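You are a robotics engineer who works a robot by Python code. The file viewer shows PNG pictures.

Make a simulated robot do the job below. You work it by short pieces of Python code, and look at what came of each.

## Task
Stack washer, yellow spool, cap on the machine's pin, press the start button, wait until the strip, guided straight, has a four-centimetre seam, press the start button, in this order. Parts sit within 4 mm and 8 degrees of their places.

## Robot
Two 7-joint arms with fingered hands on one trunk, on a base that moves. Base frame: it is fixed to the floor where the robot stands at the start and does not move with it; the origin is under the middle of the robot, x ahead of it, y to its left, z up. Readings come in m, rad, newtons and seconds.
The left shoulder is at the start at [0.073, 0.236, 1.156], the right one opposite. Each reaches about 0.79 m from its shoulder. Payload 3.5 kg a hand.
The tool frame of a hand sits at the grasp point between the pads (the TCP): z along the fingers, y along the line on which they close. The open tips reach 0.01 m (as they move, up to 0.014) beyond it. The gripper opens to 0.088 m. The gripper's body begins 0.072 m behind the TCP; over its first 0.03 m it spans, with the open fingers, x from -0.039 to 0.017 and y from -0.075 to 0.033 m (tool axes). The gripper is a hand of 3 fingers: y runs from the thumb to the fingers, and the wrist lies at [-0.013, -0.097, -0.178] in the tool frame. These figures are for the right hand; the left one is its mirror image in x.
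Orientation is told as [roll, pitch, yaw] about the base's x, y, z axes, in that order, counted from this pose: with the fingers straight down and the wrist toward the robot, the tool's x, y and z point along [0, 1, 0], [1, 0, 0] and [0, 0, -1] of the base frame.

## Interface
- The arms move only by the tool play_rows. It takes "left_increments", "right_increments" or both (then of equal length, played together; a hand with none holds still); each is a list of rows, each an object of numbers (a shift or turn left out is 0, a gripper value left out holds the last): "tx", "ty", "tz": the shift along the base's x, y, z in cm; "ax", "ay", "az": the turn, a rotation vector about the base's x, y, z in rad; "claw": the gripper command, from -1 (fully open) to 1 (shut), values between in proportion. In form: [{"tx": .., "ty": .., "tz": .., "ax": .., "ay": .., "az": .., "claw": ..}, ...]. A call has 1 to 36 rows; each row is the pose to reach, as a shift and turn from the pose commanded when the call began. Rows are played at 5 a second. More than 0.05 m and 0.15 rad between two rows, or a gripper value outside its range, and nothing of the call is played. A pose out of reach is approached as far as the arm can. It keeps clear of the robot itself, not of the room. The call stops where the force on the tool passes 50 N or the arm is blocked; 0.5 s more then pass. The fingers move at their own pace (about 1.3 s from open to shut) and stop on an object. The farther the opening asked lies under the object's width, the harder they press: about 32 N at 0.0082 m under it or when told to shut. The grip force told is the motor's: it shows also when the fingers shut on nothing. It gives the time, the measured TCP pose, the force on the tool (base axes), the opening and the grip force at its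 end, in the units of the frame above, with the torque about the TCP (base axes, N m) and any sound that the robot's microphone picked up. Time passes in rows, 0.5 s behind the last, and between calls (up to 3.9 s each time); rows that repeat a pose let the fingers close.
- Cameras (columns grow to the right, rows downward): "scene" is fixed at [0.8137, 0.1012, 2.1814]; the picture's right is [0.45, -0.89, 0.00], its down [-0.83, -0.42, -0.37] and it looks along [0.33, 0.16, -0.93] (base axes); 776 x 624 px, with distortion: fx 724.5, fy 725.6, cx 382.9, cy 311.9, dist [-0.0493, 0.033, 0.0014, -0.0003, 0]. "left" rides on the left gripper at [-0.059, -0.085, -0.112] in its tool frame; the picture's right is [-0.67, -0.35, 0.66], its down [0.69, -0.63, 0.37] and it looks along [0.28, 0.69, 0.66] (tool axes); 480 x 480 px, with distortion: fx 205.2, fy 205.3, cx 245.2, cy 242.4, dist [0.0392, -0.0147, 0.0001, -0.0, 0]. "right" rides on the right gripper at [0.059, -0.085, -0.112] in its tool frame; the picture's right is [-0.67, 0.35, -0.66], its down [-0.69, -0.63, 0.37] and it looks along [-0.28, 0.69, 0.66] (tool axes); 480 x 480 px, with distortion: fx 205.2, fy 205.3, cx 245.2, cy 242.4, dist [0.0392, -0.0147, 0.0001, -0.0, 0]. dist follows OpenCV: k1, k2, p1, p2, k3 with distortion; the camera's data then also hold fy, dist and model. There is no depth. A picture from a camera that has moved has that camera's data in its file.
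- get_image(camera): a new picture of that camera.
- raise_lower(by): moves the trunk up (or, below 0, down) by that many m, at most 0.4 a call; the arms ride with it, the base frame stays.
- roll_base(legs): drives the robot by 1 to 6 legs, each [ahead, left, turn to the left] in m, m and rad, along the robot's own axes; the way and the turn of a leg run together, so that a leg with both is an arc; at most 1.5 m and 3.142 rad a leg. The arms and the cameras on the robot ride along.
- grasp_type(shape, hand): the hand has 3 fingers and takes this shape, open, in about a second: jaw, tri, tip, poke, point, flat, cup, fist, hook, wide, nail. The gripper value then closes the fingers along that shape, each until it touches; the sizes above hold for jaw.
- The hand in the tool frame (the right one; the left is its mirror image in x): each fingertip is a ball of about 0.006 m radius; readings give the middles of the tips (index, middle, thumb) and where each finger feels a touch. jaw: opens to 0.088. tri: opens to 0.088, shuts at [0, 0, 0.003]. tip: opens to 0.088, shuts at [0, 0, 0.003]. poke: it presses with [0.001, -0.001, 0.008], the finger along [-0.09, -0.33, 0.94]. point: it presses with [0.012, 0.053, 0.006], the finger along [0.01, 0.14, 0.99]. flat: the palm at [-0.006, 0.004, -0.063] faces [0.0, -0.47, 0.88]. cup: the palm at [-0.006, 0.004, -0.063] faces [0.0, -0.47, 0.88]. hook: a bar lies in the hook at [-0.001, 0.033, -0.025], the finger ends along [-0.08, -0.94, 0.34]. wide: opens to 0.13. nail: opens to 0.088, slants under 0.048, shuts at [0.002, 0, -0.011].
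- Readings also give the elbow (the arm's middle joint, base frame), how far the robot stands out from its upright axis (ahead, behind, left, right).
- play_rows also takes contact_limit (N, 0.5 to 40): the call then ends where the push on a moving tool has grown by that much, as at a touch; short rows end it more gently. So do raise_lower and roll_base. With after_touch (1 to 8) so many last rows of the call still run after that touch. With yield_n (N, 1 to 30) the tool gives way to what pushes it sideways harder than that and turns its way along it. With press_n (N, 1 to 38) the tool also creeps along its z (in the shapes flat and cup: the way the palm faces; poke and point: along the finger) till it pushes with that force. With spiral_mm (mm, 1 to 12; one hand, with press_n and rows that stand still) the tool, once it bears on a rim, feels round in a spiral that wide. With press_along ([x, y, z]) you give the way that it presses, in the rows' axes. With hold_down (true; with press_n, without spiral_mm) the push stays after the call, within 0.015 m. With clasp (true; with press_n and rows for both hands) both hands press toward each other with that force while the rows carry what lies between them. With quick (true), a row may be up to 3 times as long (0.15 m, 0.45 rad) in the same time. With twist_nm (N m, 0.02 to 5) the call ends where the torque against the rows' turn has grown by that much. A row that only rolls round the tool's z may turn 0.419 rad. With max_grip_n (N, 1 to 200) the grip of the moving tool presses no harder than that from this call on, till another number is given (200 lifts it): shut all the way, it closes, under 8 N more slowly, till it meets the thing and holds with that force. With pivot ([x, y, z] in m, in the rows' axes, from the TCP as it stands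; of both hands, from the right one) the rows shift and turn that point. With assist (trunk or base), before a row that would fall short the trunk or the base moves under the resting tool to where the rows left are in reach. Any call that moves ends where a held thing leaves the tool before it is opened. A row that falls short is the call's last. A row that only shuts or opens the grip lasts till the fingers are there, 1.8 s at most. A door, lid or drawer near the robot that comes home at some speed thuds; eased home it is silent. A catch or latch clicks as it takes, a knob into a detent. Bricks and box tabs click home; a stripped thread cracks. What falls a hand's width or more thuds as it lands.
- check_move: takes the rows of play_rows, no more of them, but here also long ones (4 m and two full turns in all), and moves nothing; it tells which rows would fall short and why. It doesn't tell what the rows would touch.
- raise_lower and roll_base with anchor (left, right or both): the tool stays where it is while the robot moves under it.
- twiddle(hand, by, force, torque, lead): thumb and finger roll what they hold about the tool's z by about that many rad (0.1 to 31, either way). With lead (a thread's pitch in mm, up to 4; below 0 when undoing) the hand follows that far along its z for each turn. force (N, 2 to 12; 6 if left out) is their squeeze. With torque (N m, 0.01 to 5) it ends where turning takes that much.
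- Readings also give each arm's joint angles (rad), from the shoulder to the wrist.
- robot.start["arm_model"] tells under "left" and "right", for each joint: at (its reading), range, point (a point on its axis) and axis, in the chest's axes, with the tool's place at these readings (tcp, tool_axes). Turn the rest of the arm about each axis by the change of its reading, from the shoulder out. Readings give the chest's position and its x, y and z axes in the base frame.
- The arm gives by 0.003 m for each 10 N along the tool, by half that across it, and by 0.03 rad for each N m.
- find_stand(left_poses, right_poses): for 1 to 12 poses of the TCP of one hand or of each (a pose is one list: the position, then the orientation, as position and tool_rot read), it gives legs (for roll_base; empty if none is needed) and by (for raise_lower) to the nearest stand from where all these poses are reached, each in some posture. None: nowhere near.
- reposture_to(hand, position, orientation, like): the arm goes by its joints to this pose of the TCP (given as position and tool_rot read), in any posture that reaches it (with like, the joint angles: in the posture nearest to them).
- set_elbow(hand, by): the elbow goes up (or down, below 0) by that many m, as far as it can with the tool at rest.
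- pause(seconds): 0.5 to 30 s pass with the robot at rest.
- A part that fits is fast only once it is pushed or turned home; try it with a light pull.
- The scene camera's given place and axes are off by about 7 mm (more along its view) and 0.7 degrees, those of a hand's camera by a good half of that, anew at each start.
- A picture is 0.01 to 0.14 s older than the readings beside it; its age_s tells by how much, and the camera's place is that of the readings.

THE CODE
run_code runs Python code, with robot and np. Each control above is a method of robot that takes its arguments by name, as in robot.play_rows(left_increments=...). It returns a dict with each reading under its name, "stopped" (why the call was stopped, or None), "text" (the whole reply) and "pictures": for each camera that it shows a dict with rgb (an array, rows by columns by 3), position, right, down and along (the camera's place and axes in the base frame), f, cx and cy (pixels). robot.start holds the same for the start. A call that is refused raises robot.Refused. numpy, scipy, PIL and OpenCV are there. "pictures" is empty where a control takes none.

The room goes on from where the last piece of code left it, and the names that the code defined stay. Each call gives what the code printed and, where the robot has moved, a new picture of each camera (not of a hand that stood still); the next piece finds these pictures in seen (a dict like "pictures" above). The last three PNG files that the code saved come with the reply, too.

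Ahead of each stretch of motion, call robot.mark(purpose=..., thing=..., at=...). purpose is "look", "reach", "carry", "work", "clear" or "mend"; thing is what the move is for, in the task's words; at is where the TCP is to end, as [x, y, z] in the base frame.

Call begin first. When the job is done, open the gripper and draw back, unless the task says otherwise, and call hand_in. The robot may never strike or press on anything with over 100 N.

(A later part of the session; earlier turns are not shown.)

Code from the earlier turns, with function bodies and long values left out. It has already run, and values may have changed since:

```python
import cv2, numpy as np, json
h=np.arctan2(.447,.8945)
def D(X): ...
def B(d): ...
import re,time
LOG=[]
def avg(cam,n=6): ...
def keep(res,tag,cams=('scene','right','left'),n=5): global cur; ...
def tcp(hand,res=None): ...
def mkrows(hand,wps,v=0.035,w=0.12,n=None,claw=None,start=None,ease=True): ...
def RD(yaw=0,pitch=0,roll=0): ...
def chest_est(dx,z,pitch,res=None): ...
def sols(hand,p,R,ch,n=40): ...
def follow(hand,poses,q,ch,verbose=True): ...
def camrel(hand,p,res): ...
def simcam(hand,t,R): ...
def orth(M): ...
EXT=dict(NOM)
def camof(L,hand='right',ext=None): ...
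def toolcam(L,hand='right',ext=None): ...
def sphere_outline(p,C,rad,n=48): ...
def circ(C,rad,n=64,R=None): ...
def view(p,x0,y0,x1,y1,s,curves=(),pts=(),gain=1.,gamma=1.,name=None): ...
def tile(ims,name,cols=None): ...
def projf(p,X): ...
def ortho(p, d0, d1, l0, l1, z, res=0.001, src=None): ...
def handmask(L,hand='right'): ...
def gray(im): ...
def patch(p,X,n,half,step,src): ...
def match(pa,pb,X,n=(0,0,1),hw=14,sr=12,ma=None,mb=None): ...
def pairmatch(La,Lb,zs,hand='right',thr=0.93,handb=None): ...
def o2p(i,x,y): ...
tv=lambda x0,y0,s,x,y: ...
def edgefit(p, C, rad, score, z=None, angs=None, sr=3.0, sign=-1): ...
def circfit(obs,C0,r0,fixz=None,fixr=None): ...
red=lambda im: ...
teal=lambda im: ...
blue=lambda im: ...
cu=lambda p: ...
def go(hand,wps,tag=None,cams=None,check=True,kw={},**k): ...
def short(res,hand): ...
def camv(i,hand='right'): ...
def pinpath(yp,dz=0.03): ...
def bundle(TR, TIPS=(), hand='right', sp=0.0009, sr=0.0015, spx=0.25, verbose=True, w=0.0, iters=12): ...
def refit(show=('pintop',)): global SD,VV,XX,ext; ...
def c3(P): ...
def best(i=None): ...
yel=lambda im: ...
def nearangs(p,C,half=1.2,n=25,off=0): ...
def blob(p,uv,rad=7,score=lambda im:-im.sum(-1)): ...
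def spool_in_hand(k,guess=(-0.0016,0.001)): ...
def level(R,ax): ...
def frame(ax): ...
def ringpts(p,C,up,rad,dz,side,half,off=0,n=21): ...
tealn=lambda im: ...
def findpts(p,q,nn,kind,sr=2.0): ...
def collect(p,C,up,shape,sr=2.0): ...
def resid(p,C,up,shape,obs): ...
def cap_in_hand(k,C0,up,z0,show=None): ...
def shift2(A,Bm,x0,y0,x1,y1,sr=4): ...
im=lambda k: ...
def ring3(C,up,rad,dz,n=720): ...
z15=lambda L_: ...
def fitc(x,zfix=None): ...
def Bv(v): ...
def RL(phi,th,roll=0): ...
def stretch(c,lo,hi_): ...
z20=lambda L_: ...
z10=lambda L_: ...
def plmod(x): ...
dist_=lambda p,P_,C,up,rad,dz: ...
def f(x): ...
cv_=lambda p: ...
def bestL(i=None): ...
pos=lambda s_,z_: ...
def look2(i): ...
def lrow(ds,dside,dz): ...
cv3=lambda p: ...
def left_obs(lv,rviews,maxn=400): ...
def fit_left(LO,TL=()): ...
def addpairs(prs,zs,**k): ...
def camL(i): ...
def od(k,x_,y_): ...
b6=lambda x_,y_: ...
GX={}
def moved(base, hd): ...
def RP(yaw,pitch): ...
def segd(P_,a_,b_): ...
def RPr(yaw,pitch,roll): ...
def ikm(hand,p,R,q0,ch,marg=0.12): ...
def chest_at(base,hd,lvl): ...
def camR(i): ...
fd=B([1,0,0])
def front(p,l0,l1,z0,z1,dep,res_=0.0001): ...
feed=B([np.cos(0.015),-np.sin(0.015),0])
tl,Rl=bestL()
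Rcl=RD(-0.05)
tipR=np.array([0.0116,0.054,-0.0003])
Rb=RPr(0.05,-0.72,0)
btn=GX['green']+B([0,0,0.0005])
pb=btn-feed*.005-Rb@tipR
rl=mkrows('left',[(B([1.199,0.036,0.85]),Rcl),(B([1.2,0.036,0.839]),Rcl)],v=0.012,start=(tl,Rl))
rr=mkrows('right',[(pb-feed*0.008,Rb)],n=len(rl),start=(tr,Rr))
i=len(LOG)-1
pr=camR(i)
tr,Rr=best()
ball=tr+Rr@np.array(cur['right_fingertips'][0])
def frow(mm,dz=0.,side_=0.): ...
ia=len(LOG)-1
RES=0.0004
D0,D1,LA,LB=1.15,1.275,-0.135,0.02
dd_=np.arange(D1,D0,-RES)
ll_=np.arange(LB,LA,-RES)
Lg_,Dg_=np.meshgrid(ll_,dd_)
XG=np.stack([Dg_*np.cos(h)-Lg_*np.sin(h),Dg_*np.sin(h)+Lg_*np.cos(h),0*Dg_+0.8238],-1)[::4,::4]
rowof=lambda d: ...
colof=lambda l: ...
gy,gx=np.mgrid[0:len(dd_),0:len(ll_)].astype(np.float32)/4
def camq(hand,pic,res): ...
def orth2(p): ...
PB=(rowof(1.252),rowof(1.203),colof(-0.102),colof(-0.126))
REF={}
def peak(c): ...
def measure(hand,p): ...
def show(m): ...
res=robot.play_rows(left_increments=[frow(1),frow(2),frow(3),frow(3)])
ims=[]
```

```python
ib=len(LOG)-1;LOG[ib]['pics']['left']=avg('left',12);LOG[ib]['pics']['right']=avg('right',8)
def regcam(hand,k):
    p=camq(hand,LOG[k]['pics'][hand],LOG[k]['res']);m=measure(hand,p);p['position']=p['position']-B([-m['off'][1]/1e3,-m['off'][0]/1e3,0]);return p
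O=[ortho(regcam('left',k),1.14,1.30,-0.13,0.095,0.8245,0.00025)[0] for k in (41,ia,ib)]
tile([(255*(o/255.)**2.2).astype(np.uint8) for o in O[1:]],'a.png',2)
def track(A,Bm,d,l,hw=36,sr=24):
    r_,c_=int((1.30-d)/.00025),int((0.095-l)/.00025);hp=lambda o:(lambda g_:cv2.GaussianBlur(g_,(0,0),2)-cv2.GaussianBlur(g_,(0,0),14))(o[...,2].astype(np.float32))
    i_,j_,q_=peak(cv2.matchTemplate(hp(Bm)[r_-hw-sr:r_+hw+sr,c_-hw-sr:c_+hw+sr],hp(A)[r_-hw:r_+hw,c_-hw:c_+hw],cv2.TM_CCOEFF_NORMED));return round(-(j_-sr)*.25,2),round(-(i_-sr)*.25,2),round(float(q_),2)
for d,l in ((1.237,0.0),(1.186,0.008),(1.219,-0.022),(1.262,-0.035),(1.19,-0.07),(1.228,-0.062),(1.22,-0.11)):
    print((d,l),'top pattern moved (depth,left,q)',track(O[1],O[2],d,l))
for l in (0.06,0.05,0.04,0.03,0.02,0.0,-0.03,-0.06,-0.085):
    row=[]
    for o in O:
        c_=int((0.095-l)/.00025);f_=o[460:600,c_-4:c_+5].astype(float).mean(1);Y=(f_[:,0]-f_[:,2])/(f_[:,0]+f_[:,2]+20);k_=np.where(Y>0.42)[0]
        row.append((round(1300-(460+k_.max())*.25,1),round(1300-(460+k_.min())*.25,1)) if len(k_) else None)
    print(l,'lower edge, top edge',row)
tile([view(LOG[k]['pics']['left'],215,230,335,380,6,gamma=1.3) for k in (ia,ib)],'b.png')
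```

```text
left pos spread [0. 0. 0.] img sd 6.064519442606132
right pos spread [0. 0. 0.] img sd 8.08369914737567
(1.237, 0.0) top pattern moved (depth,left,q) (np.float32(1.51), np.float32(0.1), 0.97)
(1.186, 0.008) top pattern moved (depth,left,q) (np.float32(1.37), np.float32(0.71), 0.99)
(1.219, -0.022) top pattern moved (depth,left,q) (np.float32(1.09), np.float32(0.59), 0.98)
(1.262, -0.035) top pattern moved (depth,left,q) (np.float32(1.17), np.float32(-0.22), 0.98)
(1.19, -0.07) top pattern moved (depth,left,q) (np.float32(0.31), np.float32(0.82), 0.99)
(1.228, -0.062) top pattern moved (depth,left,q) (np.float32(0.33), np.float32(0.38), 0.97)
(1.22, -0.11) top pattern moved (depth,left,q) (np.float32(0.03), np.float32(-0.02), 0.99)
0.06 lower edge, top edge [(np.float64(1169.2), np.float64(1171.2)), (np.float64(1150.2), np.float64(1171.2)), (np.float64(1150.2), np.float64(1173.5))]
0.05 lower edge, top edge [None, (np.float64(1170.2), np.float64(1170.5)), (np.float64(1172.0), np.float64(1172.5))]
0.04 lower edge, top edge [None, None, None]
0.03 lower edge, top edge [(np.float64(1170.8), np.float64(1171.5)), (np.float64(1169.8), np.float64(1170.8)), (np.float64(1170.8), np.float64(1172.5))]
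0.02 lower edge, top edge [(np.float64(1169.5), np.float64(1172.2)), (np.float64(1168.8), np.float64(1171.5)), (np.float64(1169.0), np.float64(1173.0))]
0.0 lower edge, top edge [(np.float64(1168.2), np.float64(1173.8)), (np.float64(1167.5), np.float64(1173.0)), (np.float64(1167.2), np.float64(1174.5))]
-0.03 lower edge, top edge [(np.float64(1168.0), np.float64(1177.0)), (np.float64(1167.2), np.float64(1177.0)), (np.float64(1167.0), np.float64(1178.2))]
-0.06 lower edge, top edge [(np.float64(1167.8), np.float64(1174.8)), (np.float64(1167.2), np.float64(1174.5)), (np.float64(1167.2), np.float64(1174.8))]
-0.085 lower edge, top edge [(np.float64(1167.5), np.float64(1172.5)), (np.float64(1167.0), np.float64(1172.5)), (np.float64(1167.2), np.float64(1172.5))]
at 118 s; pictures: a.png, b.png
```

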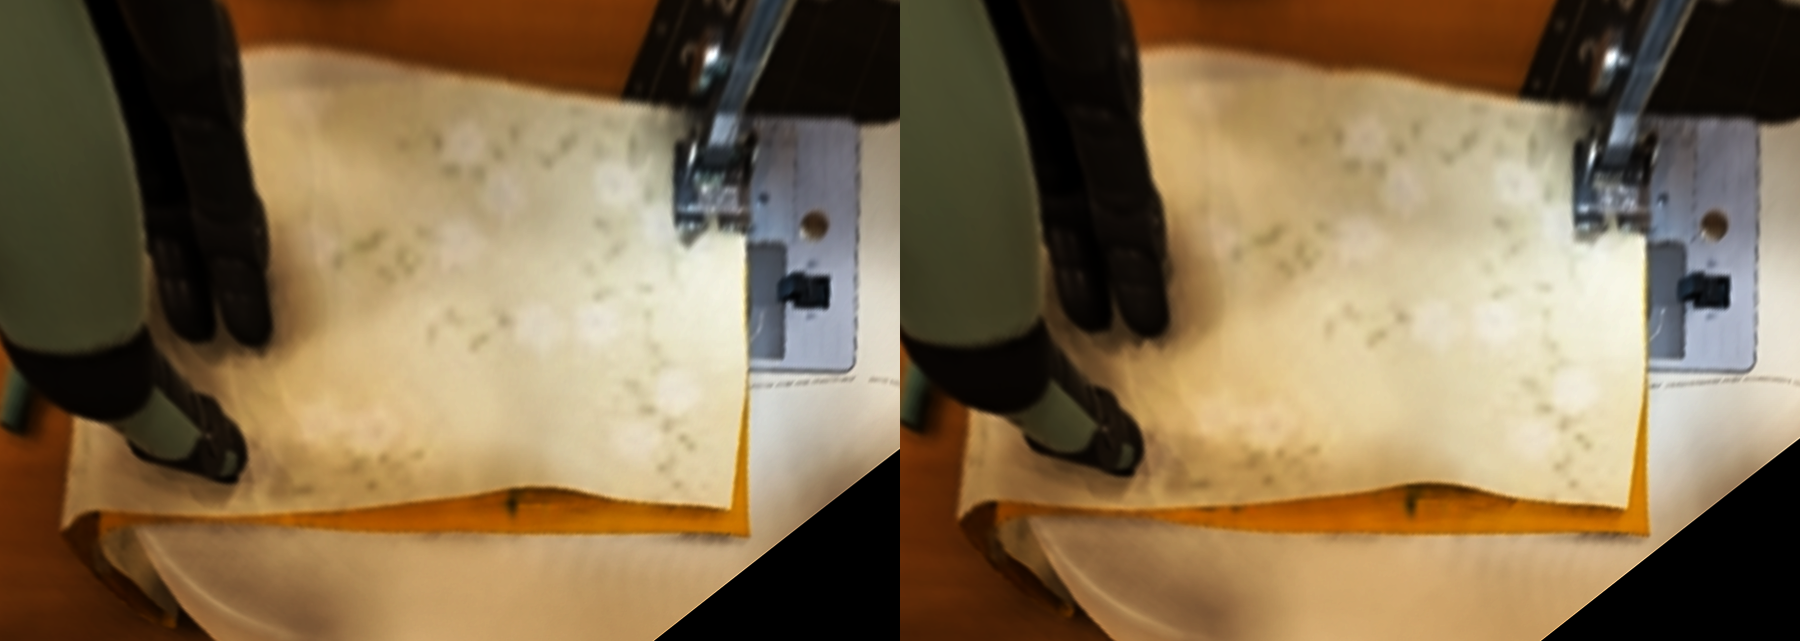

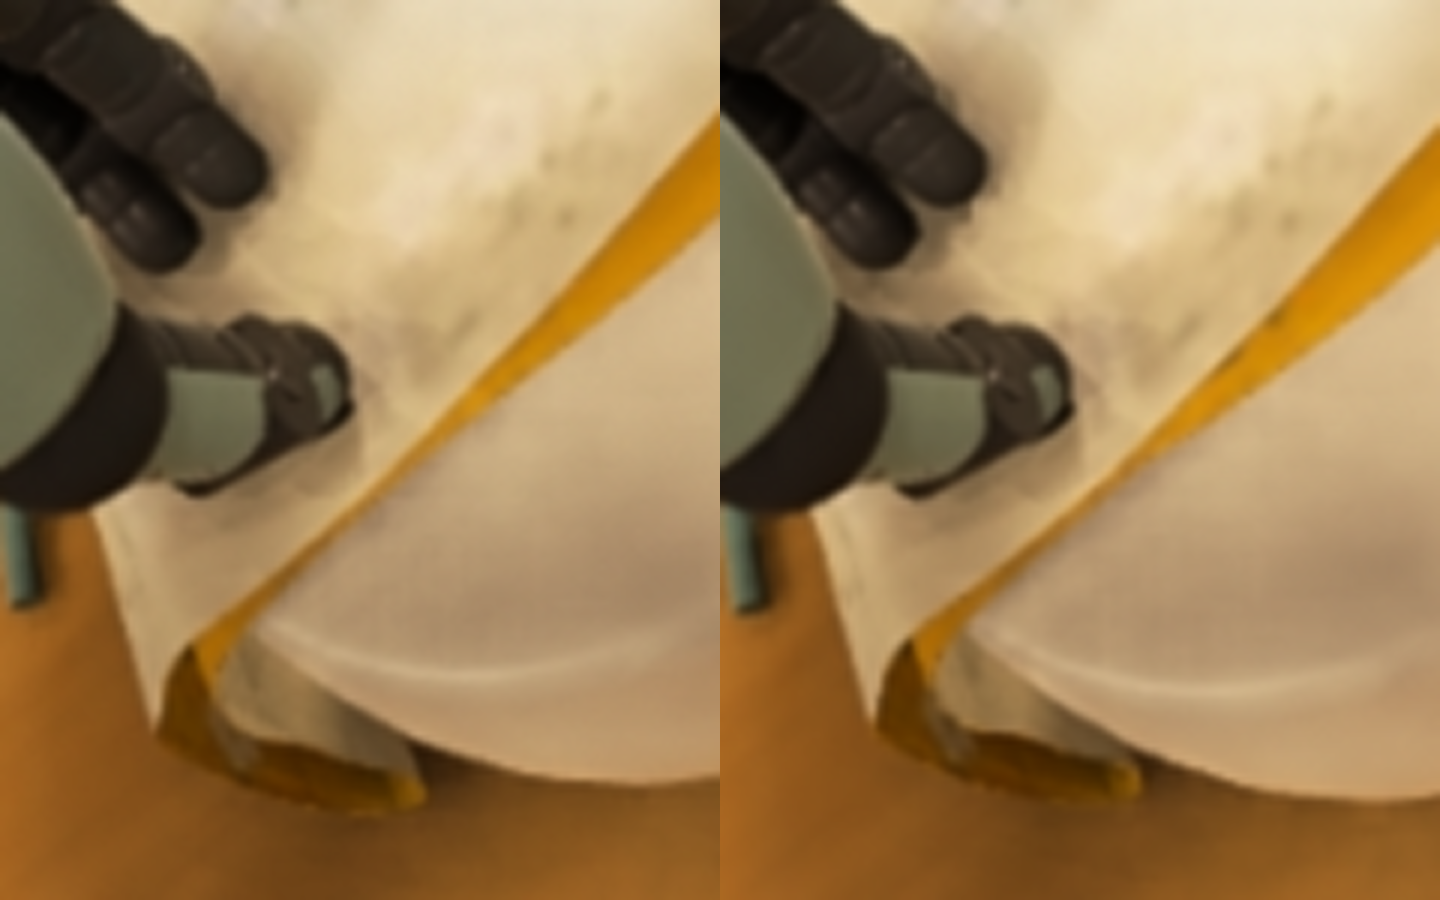

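```python
res=robot.play_rows(left_increments=[frow(1),frow(2),frow(3)]);keep(res,'lead2',n=10);short(res,'left');ic=len(LOG)-1
O.append(ortho(regcam('left',ic),1.14,1.30,-0.13,0.095,0.8245,0.00025)[0])
tile([(255*(o/255.)**2.2).astype(np.uint8) for o in O[2:]],'a.png',2)
for d,l in ((1.237,0.0),(1.186,0.008),(1.219,-0.022),(1.262,-0.035),(1.19,-0.07),(1.22,-0.11)):
    print((d,l),'top moved',[float(v) for v in track(O[2],O[3],d,l)])
for l in (0.05,0.03,0.02,0.01,0.0,-0.03,-0.06,-0.085):
    row=[]
    for o in O[1:]:
        c_=int((0.095-l)/.00025);f_=o[460:600,c_-4:c_+5].astype(float).mean(1);Y=(f_[:,0]-f_[:,2])/(f_[:,0]+f_[:,2]+20);k_=np.where(Y>0.42)[0]
        row.append((float(round(1300-(460+k_.max())*.25,1)),float(round(1300-(460+k_.min())*.25,1))) if len(k_) else None)
    print(l,row)
for hd_ in ('right','left'): print(hd_,show(measure(hd_,camq(hd_,LOG[ic]['pics'][hd_],res))))
tile([view(LOG[k]['pics']['left'],215,230,335,380,6,gamma=1.3) for k in (ib,ic)],'b.png')
print(D(regcam('left',ia)['position']),D(regcam('left',ib)['position']),D(regcam('left',ic)['position']))
```

```text
t 119.4 stopped None D [1.2048 0.0355 0.8349] rot [-0.005, 0.003, 0.408] F [0.3, -0.5, 3.6] M [0.03, -0.05, 0.0] w 0.0205 gf 0.1
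    left_fingertips: [[-0.0049, 0.0149, 0.0029], [0.0088, 0.0147, 0.0032], [-0.0005, -0.017, 0.0022]]
    left_joint angles: [1.658, 1.306, -0.733, 1.593, 1.717, -1.66, 1.11]
    left_elbow: [0.6965, 0.5722, 0.9192]
    left joints allow a turn about the tool's z of: [1.571, -1.92]
(1.237, 0.0) top moved [4.579999923706055, -1.0499999523162842, 0.55]
(1.186, 0.008) top moved [3.4200000762939453, -1.3700000047683716, 0.96]
(1.219, -0.022) top moved [6.0, -0.8700000047683716, 0.8]
(1.262, -0.035) top moved [-0.029999999329447746, -0.7699999809265137, 0.99]
(1.19, -0.07) top moved [0.4399999976158142, 0.6100000143051147, 0.98]
(1.22, -0.11) top moved [-0.05000000074505806, -0.009999999776482582, 0.99]
0.05 [(1170.2, 1170.5), (1172.0, 1172.5), (1150.2, 1176.2)]
0.03 [(1169.8, 1170.8), (1170.8, 1172.5), (1174.8, 1176.5)]
0.02 [(1168.8, 1171.5), (1169.0, 1173.0), (1171.8, 1177.2)]
0.01 [(1168.0, 1172.0), (1168.0, 1173.5), (1170.5, 1177.2)]
0.0 [(1167.5, 1173.0), (1167.2, 1174.5), (1169.5, 1177.5)]
-0.03 [(1167.2, 1177.0), (1167.0, 1178.2), (1168.2, 1181.8)]
-0.06 [(1167.2, 1174.5), (1167.2, 1174.8), (1168.0, 1175.8)]
-0.085 [(1167.0, 1172.5), (1167.2, 1172.5), (1167.8, 1172.8)]
right {'q': 1.0, 'off': [0.03999999910593033, 0.05999999865889549], 'ok': True, 'front': 1171.24, 'side': -93.66, 'ang': 1.17, 'ang2': -1.32, 'f40': 1169.77, 'f0': nan}
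left {'q': 1.0, 'off': [-0.3499999940395355, 0.9399999976158142], 'ok': True, 'front': 1168.15, 'side': -91.83, 'ang': 0.65, 'ang2': -1.65, 'f40': 1168.2, 'f0': 1169.65}
[ 1.1063 -0.0152  0.9491] [ 1.1084 -0.0143  0.9494] [ 1.1128 -0.0154  0.9485]
at 119 s; pictures: scene, left, a.png, b.png
```

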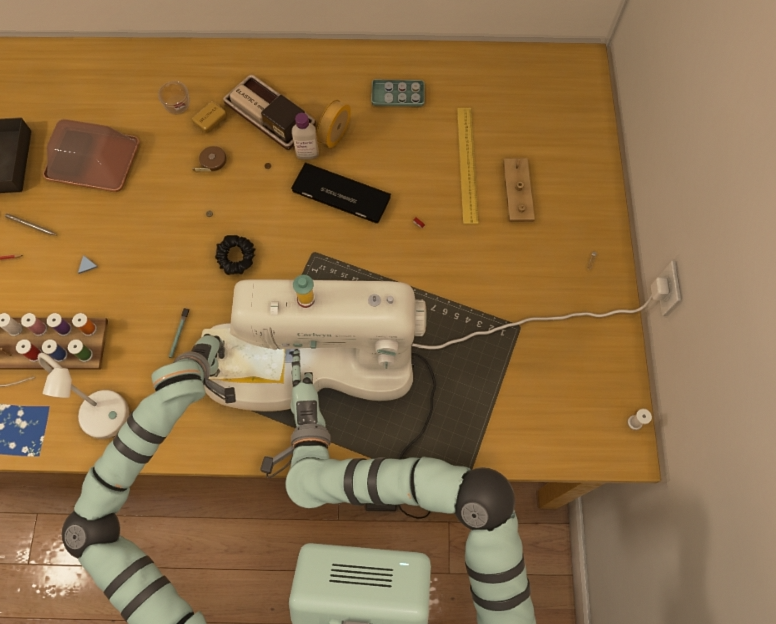

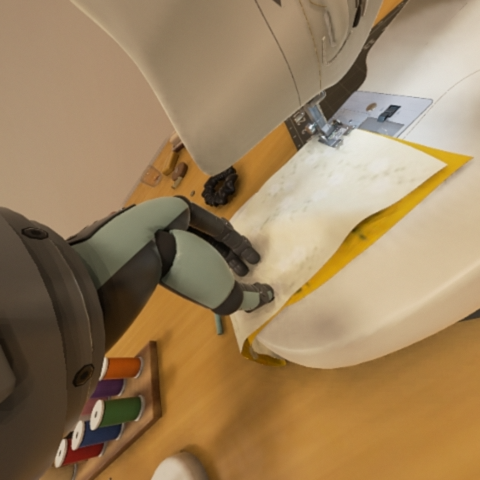

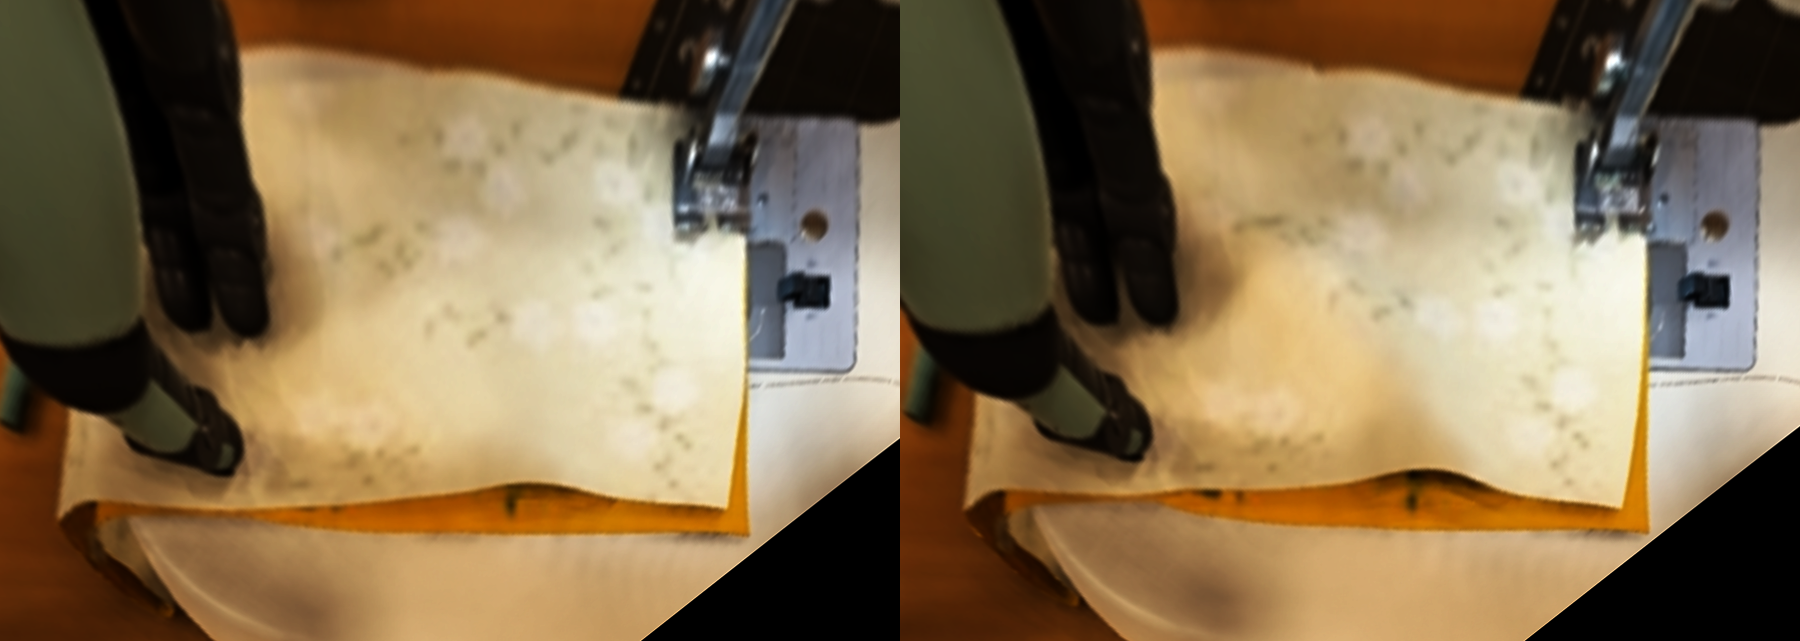

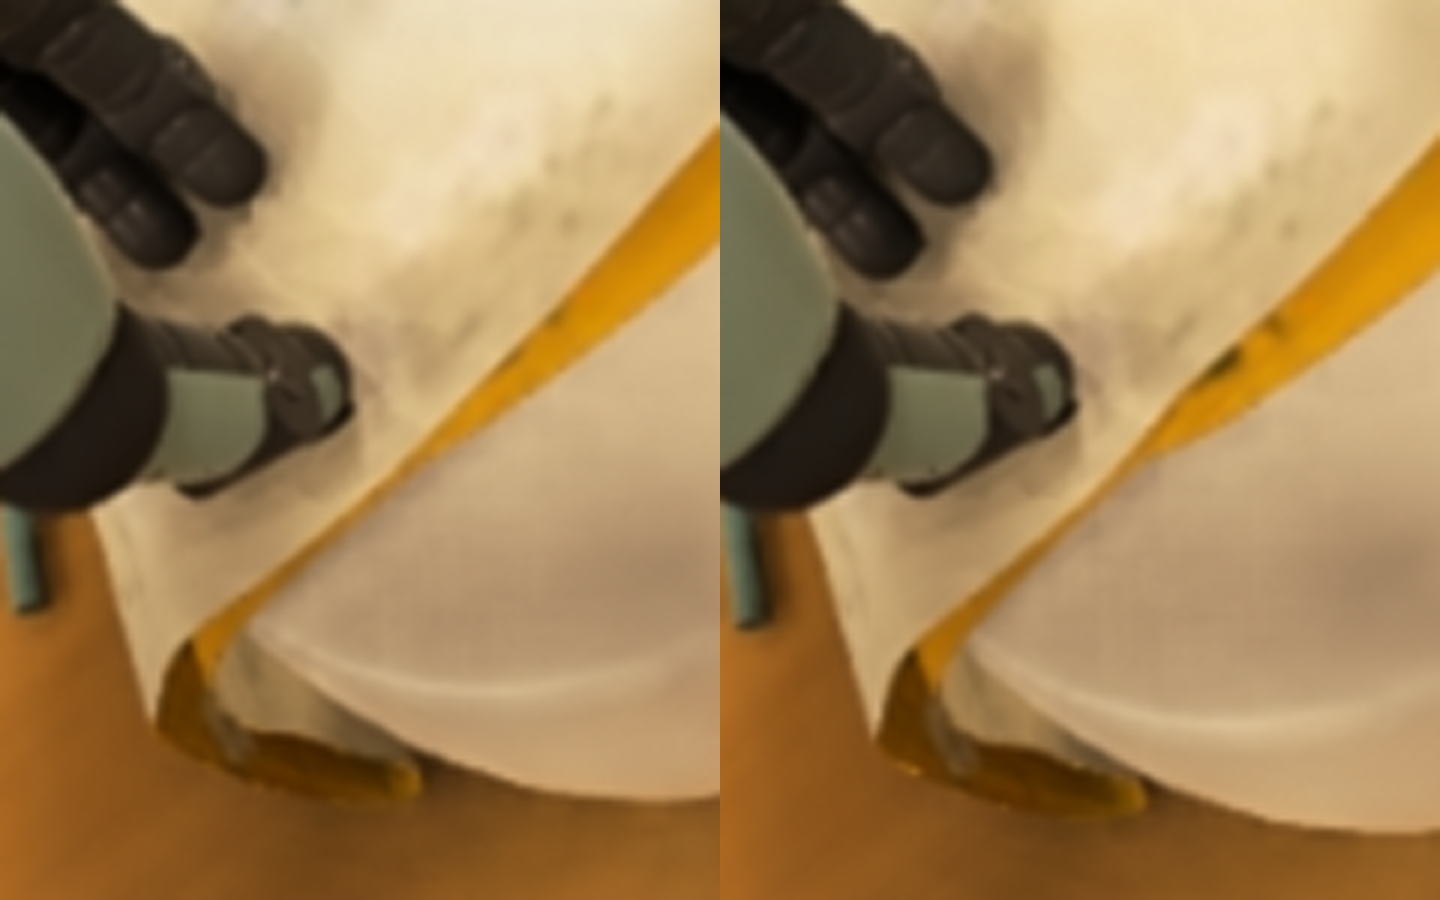

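```python
import time
from PIL import Image
ps={c:robot.get_image(camera=c)['pictures'][c] for c in ('scene','left','right')}
Image.fromarray(ps['scene']['rgb']).resize((1164,936),Image.LANCZOS).save('s.png')
Image.fromarray(np.hstack([cv2.resize(ps[c]['rgb'],(800,800),interpolation=cv2.INTER_CUBIC) for c in ('left','right')])).save('lr.png')
ms={c:measure(c,camq(c,ps[c],cur)) for c in ('left','right')}
for c in ms: print(c,show(ms[c]))
Image.fromarray(np.hstack([cv2.resize(ms[c]['img'],None,fx=2,fy=2,interpolation=cv2.INTER_CUBIC) for c in ('left','right')])).save('o.png')
print(ms['left']['img'].shape, RES, D1, LB, PB)
```

```text
left {'q': 1.0, 'off': [-0.3499999940395355, 0.9300000071525574], 'ok': True, 'front': 1168.13, 'side': -91.83, 'ang': 0.65, 'ang2': -1.66, 'f40': 1168.2, 'f0': 1169.65}
right {'q': 1.0, 'off': [0.029999999329447746, 0.05999999865889549], 'ok': True, 'front': 1171.23, 'side': -93.68, 'ang': 1.17, 'ang2': -1.35, 'f40': 1169.77, 'f0': nan}
(313, 388, 3) 0.0004 1.275 0.02 (57, 180, 305, 365)
at 119 s; pictures: s.png, lr.png, o.png
```

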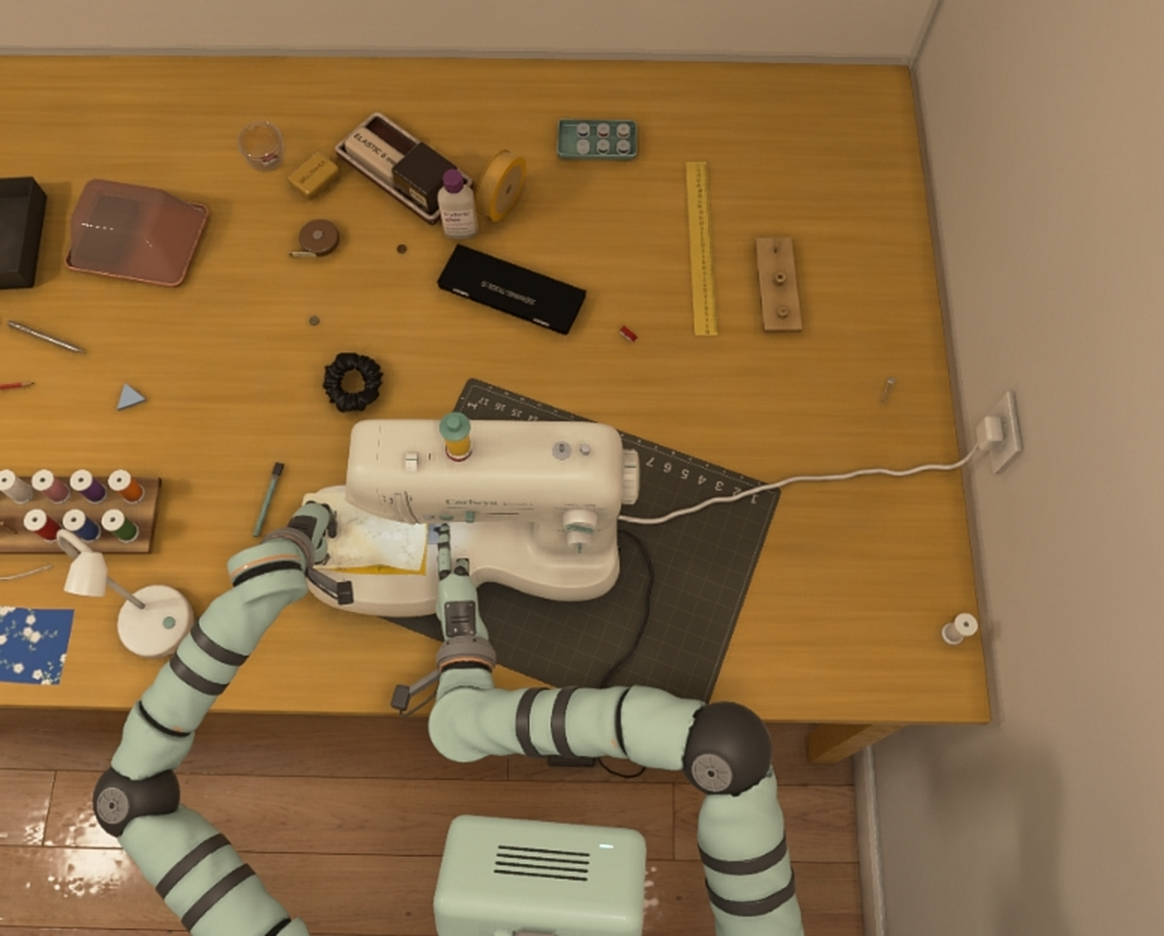

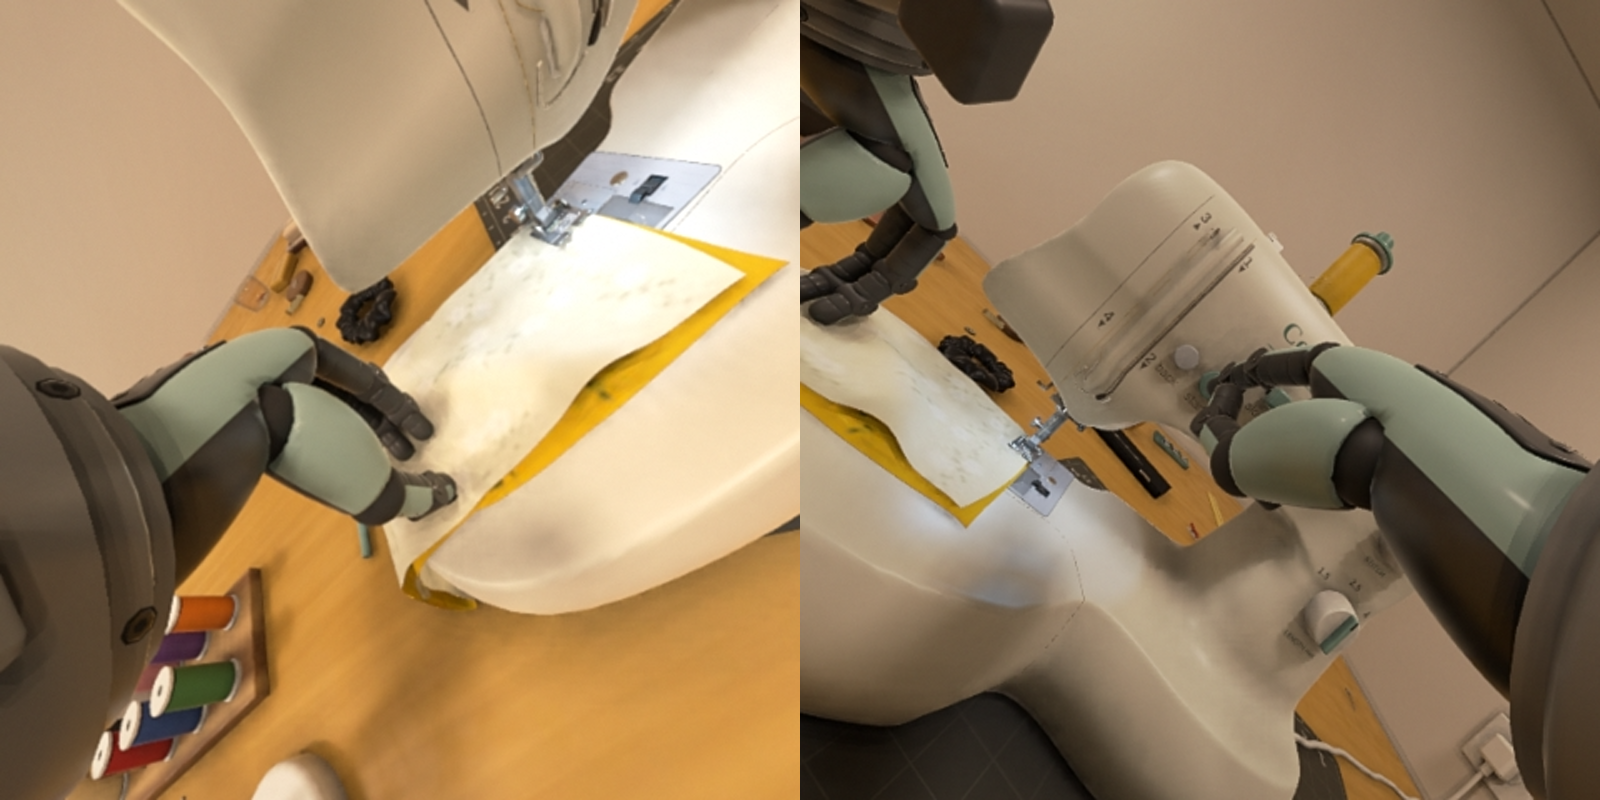

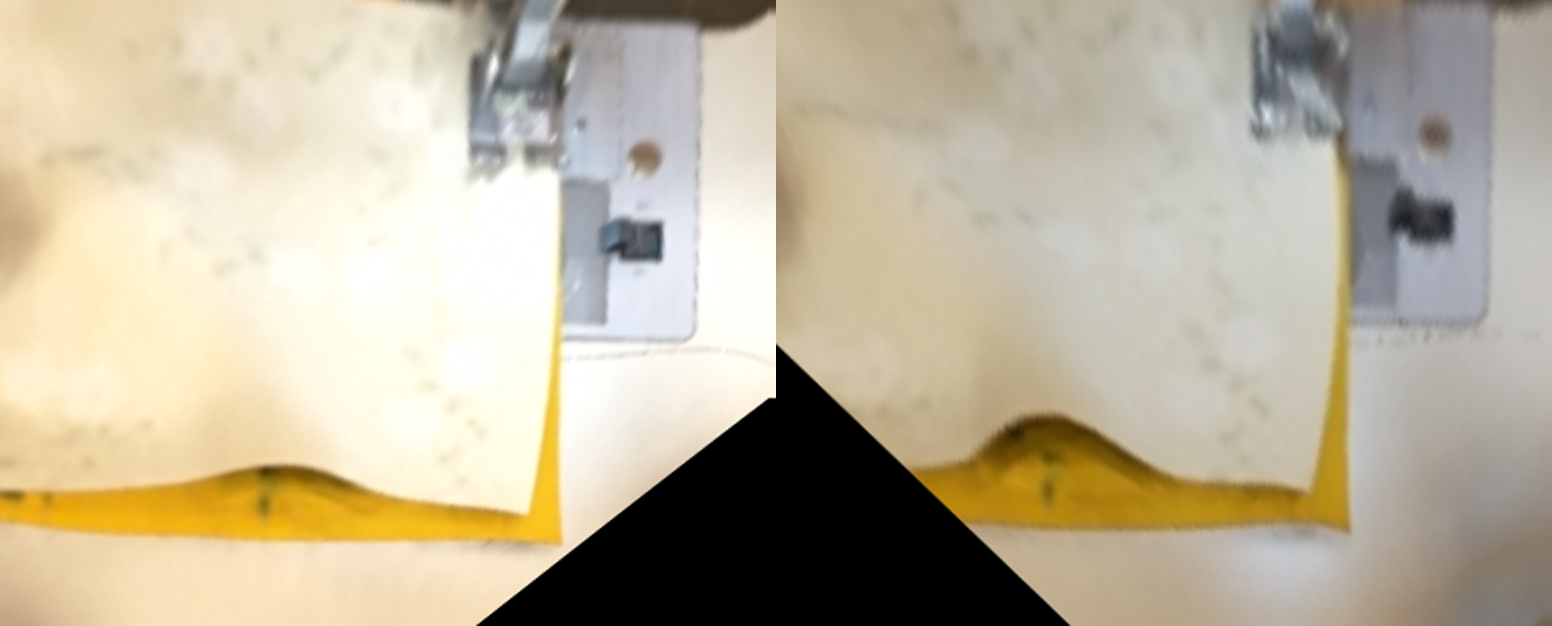

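```python
for l in LOG[-6:]:
    r=l['res'];print(l['tag'],r['time'],np.round(D(r['left_position']),4),r['left_ft_force'],r['stopped'])
print([ (i,l['tag'],l['res']['stopped']) for i,l in enumerate(LOG) if l['res'].get('stopped')][-6:])
allkeys=set()
for l in LOG: allkeys|=set(l['res'].keys())
print(allkeys-set(cur.keys()))
c=robot.check_move(right_increments=[frow(x) for x in [4,6,8,10,11.5,13,0,-5,13]],left_increments=[frow(x) for x in [5,10,15,20,25,30,35,40,44]])
print(c.keys(),c['text'])
print({k:v for k,v in ps['left'].items() if k!='rgb'},ps['right']['age_s'])
```

```text
pre 111.0 [1.1797 0.0398 0.8735] [-0.3, 0.0, -0.5] None
hover 114.5 [1.1999 0.0345 0.8382] [0.2, -0.6, -0.2] None
oncloth 116.0 [1.1995 0.0359 0.8362] [-0.9, 0.7, 0.3] stopped in row 5 (left hand): the force on the tool changed by as much as was asked; the commanded pose now lies on the row's line, as far along as the tool got
pressed 117.2 [1.1996 0.0356 0.8358] [-0.2, 0.2, 2.2] None
lead 118.5 [1.2024 0.0344 0.8359] [0.0, 0.1, 4.2] None
lead2 119.4 [1.2048 0.0355 0.8349] [0.3, -0.5, 3.6] None
[(19, 'spooldown', "stopped in row 11 (right hand): the force on the tool changed by as much as was asked; the commanded pose now lies on the row's line, as far along as the tool got"), (27, 'capon', "stopped in row 8 (right hand): the force on the tool changed by as much as was asked; the commanded pose now lies on the row's line, as far along as the tool got"), (43, 'oncloth', "stopped in row 5 (left hand): the force on the tool changed by as much as was asked; the commanded pose now lies on the row's line, as far along as the tool got")]
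{'right_mean force', 'right_touch', 'stopped in row 5 (left hand)', 'stopped in row 11 (right hand)', 'left_mean force', 'stopped in row 8 (right hand)', "right joints allow a turn about the tool's z of", 'arm_model'}
dict_keys(['stopped', 'text', 'every row is in reach', 'left fingertips at the last pose, as now bent (base frame)', 'right fingertips at the last pose, as now bent (base frame)', 'pictures']) every row is in reach
left fingertips at the last pose, as now bent (base frame): [[1.118, 0.59, 0.832], [1.113, 0.603, 0.832], [1.087, 0.582, 0.833]]
right fingertips at the last pose, as now bent (base frame): [[1.133, 0.42, 0.947], [1.077, 0.365, 0.943], [1.101, 0.405, 0.946]]
{'position': array([1.0072, 0.4833, 0.9482]), 'right': array([-0.0547, -0.757 , -0.6512]), 'down': array([-0.8502,  0.3773, -0.3672]), 'along': array([ 0.5237,  0.5336, -0.6641]), 'f': 205.2, 'cx': 245.2, 'cy': 242.4, 'fy': 205.3, 'dist': array([ 0.0392, -0.0147,  0.0001, -0.    ,  0.    ]), 'model': 'radial', 'age_s': 0.102} 0.112
at 119 s; pictures: scene
```

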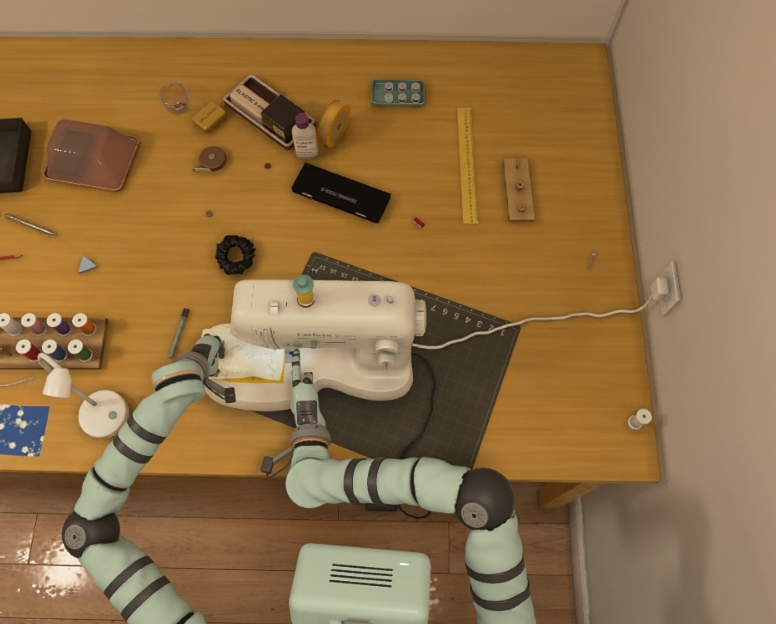

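```python
PRESS=[4,6,8,10,11.5,13]
def cross_t(seq,x0,x):
    xs=[x0]+list(seq);t=0.
    for a,b in zip(xs[:-1],xs[1:]):
        dt=max(0.2,abs(b-a)/25.)
        if b>=x: return t+dt*(x-a)/max(b-a,1e-6)
        t+=dt
    return t
def sew(io,S,TARGET=43.5,PRE=5.0):
    say=lambda *a:S['msg'].append(' '.join(str(round(x,2)) if isinstance(x,(float,np.floating)) else str(x) for x in a))
    obs=S['obs']=[];S.update(on=False,h=0.,extra=0.,xa=9.,dz=0.)
    def press(left=None,wait=0):
        x0=io.xr();seq=[x0]*wait+[max(x,x0) for x in PRESS]
        right=[x-x0 for x in seq]+[0. if x0>-1 else -x0+0.]
        if left is not None: left=(left+[left[-1]]*len(right))[:len(right)]
        t=io.now();r=io.play(left=left,right=right,limit=6.,after=1)
        back=right[-2]-right[-1];xs=io.xr()+back
        say('press from',t,'to',r['time'],'x0',x0,'stop at',xs,'|',r['stopped']);return t,xs,r
    def fit():
        ts=np.array([S['tg']]+[o[0] for o in obs]);ss=np.array([0.]+[o[1] for o in obs]);w=np.array([0.45]+[1.]*len(obs))
        v,b=np.polyfit(ts-S['tg'],ss,1,w=w);return max(v,0.3),S['tg']-b/max(v,0.3)
    def observe(pred=None):
        t,ms=io.look();good=[m for m in ms if m is not None]
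        say('look',t,[None if m is None else np.round(m,1).tolist() for m in ms],'pred',pred if pred is None else float(pred))
        if not good: return t,None,None,False
        sv=[m[0] for m in good]
        if max(sv)-min(sv)>2.5: good=[good[int(np.argmin(np.abs(np.array(sv)-pred)))] if pred is not None else good[0]]
        s=float(np.mean([m[0] for m in good]));a=float(np.mean([m[1] for m in good]))
        bad=len(good)==2 and ((min(abs(m[1]) for m in good)>7.5 and good[0][1]*good[1][1]>0) or min(abs(m[2]) for m in good)>8)
        return t,s,a,bad
    io.pause(0.5)
    t1,xs,r=press();S['t1']=t1
    S['xa']=xa=float(np.clip(xs-1.5,6.5,11.5));lat=cross_t(PRESS,0,xa)+0.25;S['tg']=t1+lat
    t,s,a,bad=observe()
    k=0
    while (s is None or s<1.2) and k<5:
        io.pause(0.5);t,s,a,bad=observe();k+=1
    if s is None or s<1.2:
        say('no feed seen; running signs:',io.running())
        if io.running(): press();say('pressed again to stop')
        return
    S['on']=True;obs.append((t,s))
    try:
        while True:
            v,t0=fit();now=io.now()
            d=float(np.clip(t0-S['tg'],-0.3,0.9))*0.7 if len(obs)>1 else 0.
            x0=io.xr();lat2=cross_t([max(x,x0) for x in PRESS],x0,xa)+0.25+d
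            # anchor the line on the newest readings too
            res_=np.mean([o[1]-v*(o[0]-t0) for o in obs[-2:]])*0.5;sp=lambda tt:v*(tt-t0)+res_
            tgo=t0+(TARGET-res_)/v-lat2;rem=tgo-now-0.015
            fz=io.fz();dz=0. if 2.8<=fz<=5.5 else float(np.clip((fz-4.)/3.3*0.7,-0.7,0.6))
            if not -2.5<S['dz']+dz<2.5: dz=0.
            if a is not None and abs(a)>1.2: S['extra']=float(np.clip(S['extra']+np.clip(-a*0.8,-1.5,1.5),-3,4))
            goal=lambda tt:float(np.clip(min(sp(tt),TARGET)-PRE+S['extra'],0,TARGET-PRE+3))
            def path(n,lead):
                out=[];last=0.
                for k in range(1,n+1):
                    x=goal(now+0.2*k+0.25+lead*k/n)-S['h'];last=min(max(x,last),last+max(4.9,1.6*v*0.2) if lead else last+4.9);out.append((last,dz*min(1,k/2)))
                return out
            say('v',v,'t0',t0,'now',now,'s',sp(now),'h',S['h'],'rem',rem,'fz',fz,'dz',dz,'extra',S['extra'])
            if bad: say('cloth askew: stopping early');rem=0.
            if rem<1.35 or now-t1>45:
                rem=max(min(rem,1.35),0.);m=int(rem/0.2);io.sleep(rem-0.2*m);now=io.now()
                lp=path(m+len(PRESS),0.)
                t2,xs2,r=press(left=lp,wait=m);S['t2']=t2+0.2*m
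                if xs2<xs-3: say('ended before the button: press again');t2,xs2,r=press()
                S['on']=False;break
            nmax=[3,5][len(obs)-1] if len(obs)<3 else int(np.clip(round(10/v/0.2),4,12))
            n=int(max(2,min(nmax,int((rem-0.6-0.3)/0.2))))
            lp=path(n,0.45)
            if lp[-1][0]<0.4 and dz==0: io.pause(0.6)
            else:
                r=io.play(left=lp);S['h']+=lp[-1][0];S['dz']+=lp[-1][1]
                if r['stopped']: say('left stopped',r['stopped'])
            pr=sp(io.now()-0.12);t,s,a,bad=observe(pr)
            if s is not None and (len(obs)<3 or abs(s-pr)<5 or S.get('odd')): obs.append((t,s));S['odd']=False
            elif s is not None: S['odd']=abs(s-obs[-1][1])<v*(t-obs[-1][0])*1.6+2
    finally:
        if S['on']: say('exception: stop press');press();S['on']=False
    v,t0=fit();win=float(np.clip(4/v,0.6,2.));S['v']=v
    t,sa,a,bad=observe(TARGET);run=0
    for k in range(2):
        io.pause(win);t,sb,a,bad=observe(sa)
        if sa is None or sb is None or sb-sa<0.45*v*win: break
        run+=1;sa=sb
    if run==2: say('still running: press again');press()
    say('done, travel',sb)

class Mock:
    def __init__(s,v,xact=9.,soft=0.,release=False,seed=0,tail=0.5):
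        s.v=v;s.t=100.;s.x=0.;s.h=0.;s.xact=xact;s.soft=soft;s.rel=release;s.tog=[];s.rng=np.random.default_rng(seed);s.H=[(0,0.)];s.tail=tail;s.calls=0
    def now(s): return s.t
    def xr(s): return s.x
    def fz(s): return 4+s.rng.normal()*0.4
    def sleep(s,d): assert d>=-1e-9;s.t+=d
    def pause(s,d): assert d>=0.5;s.t+=d+0.015
    def running(s): return len(s.tog)%2==1
    def trav(s,t):
        tg=s.tog+[1e9];T=sum(max(0,min(t,b)-a-s.soft) for a,b in zip(tg[0::2],tg[1::2]));u=T*s.v/2.5
        return 2.5*(np.floor(u)+np.clip((u%1-0.25)*2,0,1))
    def look(s):
        s.t+=0.05;t=s.t-0.12;return t,[np.array([s.trav(t)+s.rng.normal()*0.3,0,0]) for _ in range(2)]
    def play(s,left=None,right=None,limit=None,after=0):
        s.t+=0.015;s.calls+=1;n=len(left or right);assert 1<=n<=36;assert left is None or right is None or len(left)==len(right)
        t=s.t;x0,h0=s.x,s.h;st=None;s.H.append((t+0.25,h0));k=0
        while k<n-after:
            t+=0.2
            if left: s.h=h0+left[k][0];s.H.append((t+0.25,s.h))
            if right:
                a,b=s.x,x0+right[k];s.x=b
                if a<s.xact<=b: s.tog.append(t-0.2*(b-s.xact)/(b-a)+0.25+(0.55 if s.rel else 0))
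                if b>=s.xact+1.5: s.x=s.xact+1.5;t+=0.15;st='touch';break
            k+=1
        if after: s.x+=right[-1]-right[-2];t+=0.2
        s.t=t+s.tail;return dict(time=s.t,stopped=st)
for v in (1.5,3,5,8,12,20):
    for kw in (dict(),dict(soft=0.25),dict(release=True),dict(xact=7.5,tail=0.3)):
        out=[]
        for seed in range(3):
            io=Mock(v,seed=seed,**kw);S=dict(msg=[]);sew(io,S)
            tt=np.arange(100,io.t,0.05);H=np.array(io.H);lead=np.interp(tt,H[:,0],H[:,1])+5-np.array([io.trav(x) for x in tt])
            out.append((round(float(io.trav(1e6)),1),len(io.tog),io.calls,round(float(lead.min()),1),round(float(lead[len(tt)//3:].max()),1)))
        print(v,kw,out)
io=Mock(5);S=dict(msg=[]);sew(io,S);print('\n'.join(S['msg']))
```

```text
1.5 {} [(43.2, 2, 12, -1.3, 1.5), (42.8, 2, 11, -1.3, 1.7), (42.5, 2, 10, -1.0, 1.7)]
1.5 {'soft': 0.25} [(42.5, 2, 10, -1.9, 1.6), (42.5, 2, 10, -1.2, 1.5), (42.5, 2, 10, -1.3, 1.7)]
1.5 {'release': True} [(43.6, 2, 11, -2.0, 1.4), (43.7, 2, 10, -1.2, 1.6), (43.7, 2, 10, -1.3, 1.7)]
1.5 {'xact': 7.5, 'tail': 0.3} [(42.9, 2, 11, -1.6, 1.5), (42.5, 2, 11, -0.9, 1.5), (42.5, 2, 11, -1.0, 1.5)]
3 {} [(43.3, 2, 7, -1.7, 1.9), (42.6, 2, 7, -1.7, 2.0), (42.5, 2, 7, -1.7, 2.2)]
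3 {'soft': 0.25} [(42.8, 2, 7, -1.5, 1.7), (42.5, 2, 7, -1.6, 1.4), (42.5, 2, 7, -1.5, 1.6)]
3 {'release': True} [(45.0, 2, 6, -1.7, 1.3), (45.0, 2, 6, -1.7, 2.1), (44.7, 2, 6, -1.5, 2.1)]
3 {'xact': 7.5, 'tail': 0.3} [(42.8, 2, 8, -0.9, 1.9), (43.4, 2, 8, -0.8, 2.0), (43.2, 2, 8, -0.8, 2.2)]
5 {} [(44.8, 2, 6, -2.4, 2.1), (42.6, 2, 5, -1.6, 1.8), (43.6, 2, 6, -2.5, 1.9)]
5 {'soft': 0.25} [(41.7, 2, 5, -3.3, 3.7), (41.3, 2, 5, -2.8, 3.0), (40.8, 2, 5, -3.4, 3.2)]
5 {'release': True} [(45.0, 2, 5, -3.4, 2.0), (44.7, 2, 5, -3.5, 2.4), (44.5, 2, 5, -3.4, 2.5)]
5 {'xact': 7.5, 'tail': 0.3} [(43.4, 2, 6, -1.5, 4.4), (42.5, 2, 6, -0.9, 3.5), (42.5, 2, 6, -1.7, 3.9)]
8 {} [(43.1, 2, 4, -5.0, 3.8), (44.7, 2, 4, -5.0, 4.3), (43.9, 2, 4, -5.0, 3.7)]
8 {'soft': 0.25} [(42.4, 2, 4, -4.1, 2.4), (42.5, 2, 4, -3.6, 2.3), (42.5, 2, 4, -4.2, 2.4)]
8 {'release': True} [(45.0, 2, 4, -8.3, 1.4), (46.0, 2, 4, -7.8, 1.3), (45.2, 2, 4, -8.4, 1.4)]
8 {'xact': 7.5, 'tail': 0.3} [(43.5, 2, 5, -2.5, 4.4), (43.4, 2, 5, -2.5, 5.0), (42.8, 2, 5, -2.5, 4.3)]
12 {} [(42.5, 2, 3, -9.9, 1.0), (42.5, 2, 3, -10.1, 1.0), (42.5, 2, 3, -9.9, 1.0)]
12 {'soft': 0.25} [(45.0, 2, 3, -7.8, 0.9), (45.0, 2, 3, -7.8, 0.9), (45.0, 2, 3, -7.8, 0.9)]
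12 {'release': True} [(50.0, 2, 3, -15.0, 0.0), (50.1, 2, 3, -15.1, 0.0), (50.0, 2, 3, -15.2, 0.0)]
12 {'xact': 7.5, 'tail': 0.3} [(44.1, 2, 3, -6.9, 0.9), (44.8, 2, 3, -6.9, 0.9), (44.2, 2, 3, -6.9, 0.9)]
20 {} [(42.5, 2, 2, -23.1, 0.0), (41.6, 2, 2, -22.6, 0.0), (42.5, 2, 2, -23.3, 0.0)]
20 {'soft': 0.25} [(55.0, 2, 2, -16.1, 0.0), (54.5, 2, 2, -15.0, 0.0), (55.0, 2, 2, -16.4, -1.5)]
20 {'release': True} [(62.0, 2, 3, -24.1, 5.0), (62.0, 2, 3, -23.6, 5.0), (62.0, 2, 3, -24.2, 5.0)]
20 {'xact': 7.5, 'tail': 0.3} [(40.0, 2, 2, -16.6, 0.0), (40.0, 2, 2, -16.1, 0.0), (40.4, 2, 2, -16.8, 0.0)]
press from 100.52 to 102.38 x0 0.0 stop at 10.5 | touch
look 102.31 [[4.6, 0.0, 0.0], [4.5, 0.0, 0.0]] pred None
v 5.38 t0 101.46 now 102.43 s 5.2 h 0.0 rem 6.09 fz 4.26 dz 0.0 extra 0.0
look 103.48 [[10.0, 0.0, 0.0], [9.8, 0.0, 0.0]] pred 10.55
v 4.78 t0 101.39 now 103.6 s 10.58 h 7.19 rem 5.91 fz 4.14 dz 0.0 extra 0.0
look 105.04 [[17.9, 0.0, 0.0], [17.8, 0.0, 0.0]] pred 17.26
v 4.91 t0 101.42 now 105.16 s 18.34 h 13.72 rem 4.14 fz 3.72 dz 0.0 extra 0.0
look 107.61 [[29.6, 0.0, 0.0], [29.8, 0.0, 0.0]] pred 30.09
v 4.79 t0 101.37 now 107.73 s 30.46 h 26.59 rem 1.76 fz 4.02 dz 0.0 extra 0.0
look 108.97 [[36.8, 0.0, 0.0], [37.4, 0.0, 0.0]] pred 36.18
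v 4.87 t0 101.41 now 109.09 s 37.36 h 32.64 rem 0.28 fz 3.5 dz 0.0 extra 0.0
press from 109.17 to 111.23 x0 -2.5 stop at 10.5 | touch
look 111.16 [[44.5, 0.0, 0.0], [44.6, 0.0, 0.0]] pred 43.5
look 112.05 [[44.7, 0.0, 0.0], [44.9, 0.0, 0.0]] pred 44.56
done, travel 44.77
at 119 s; pictures: none, as the robot has not moved
```

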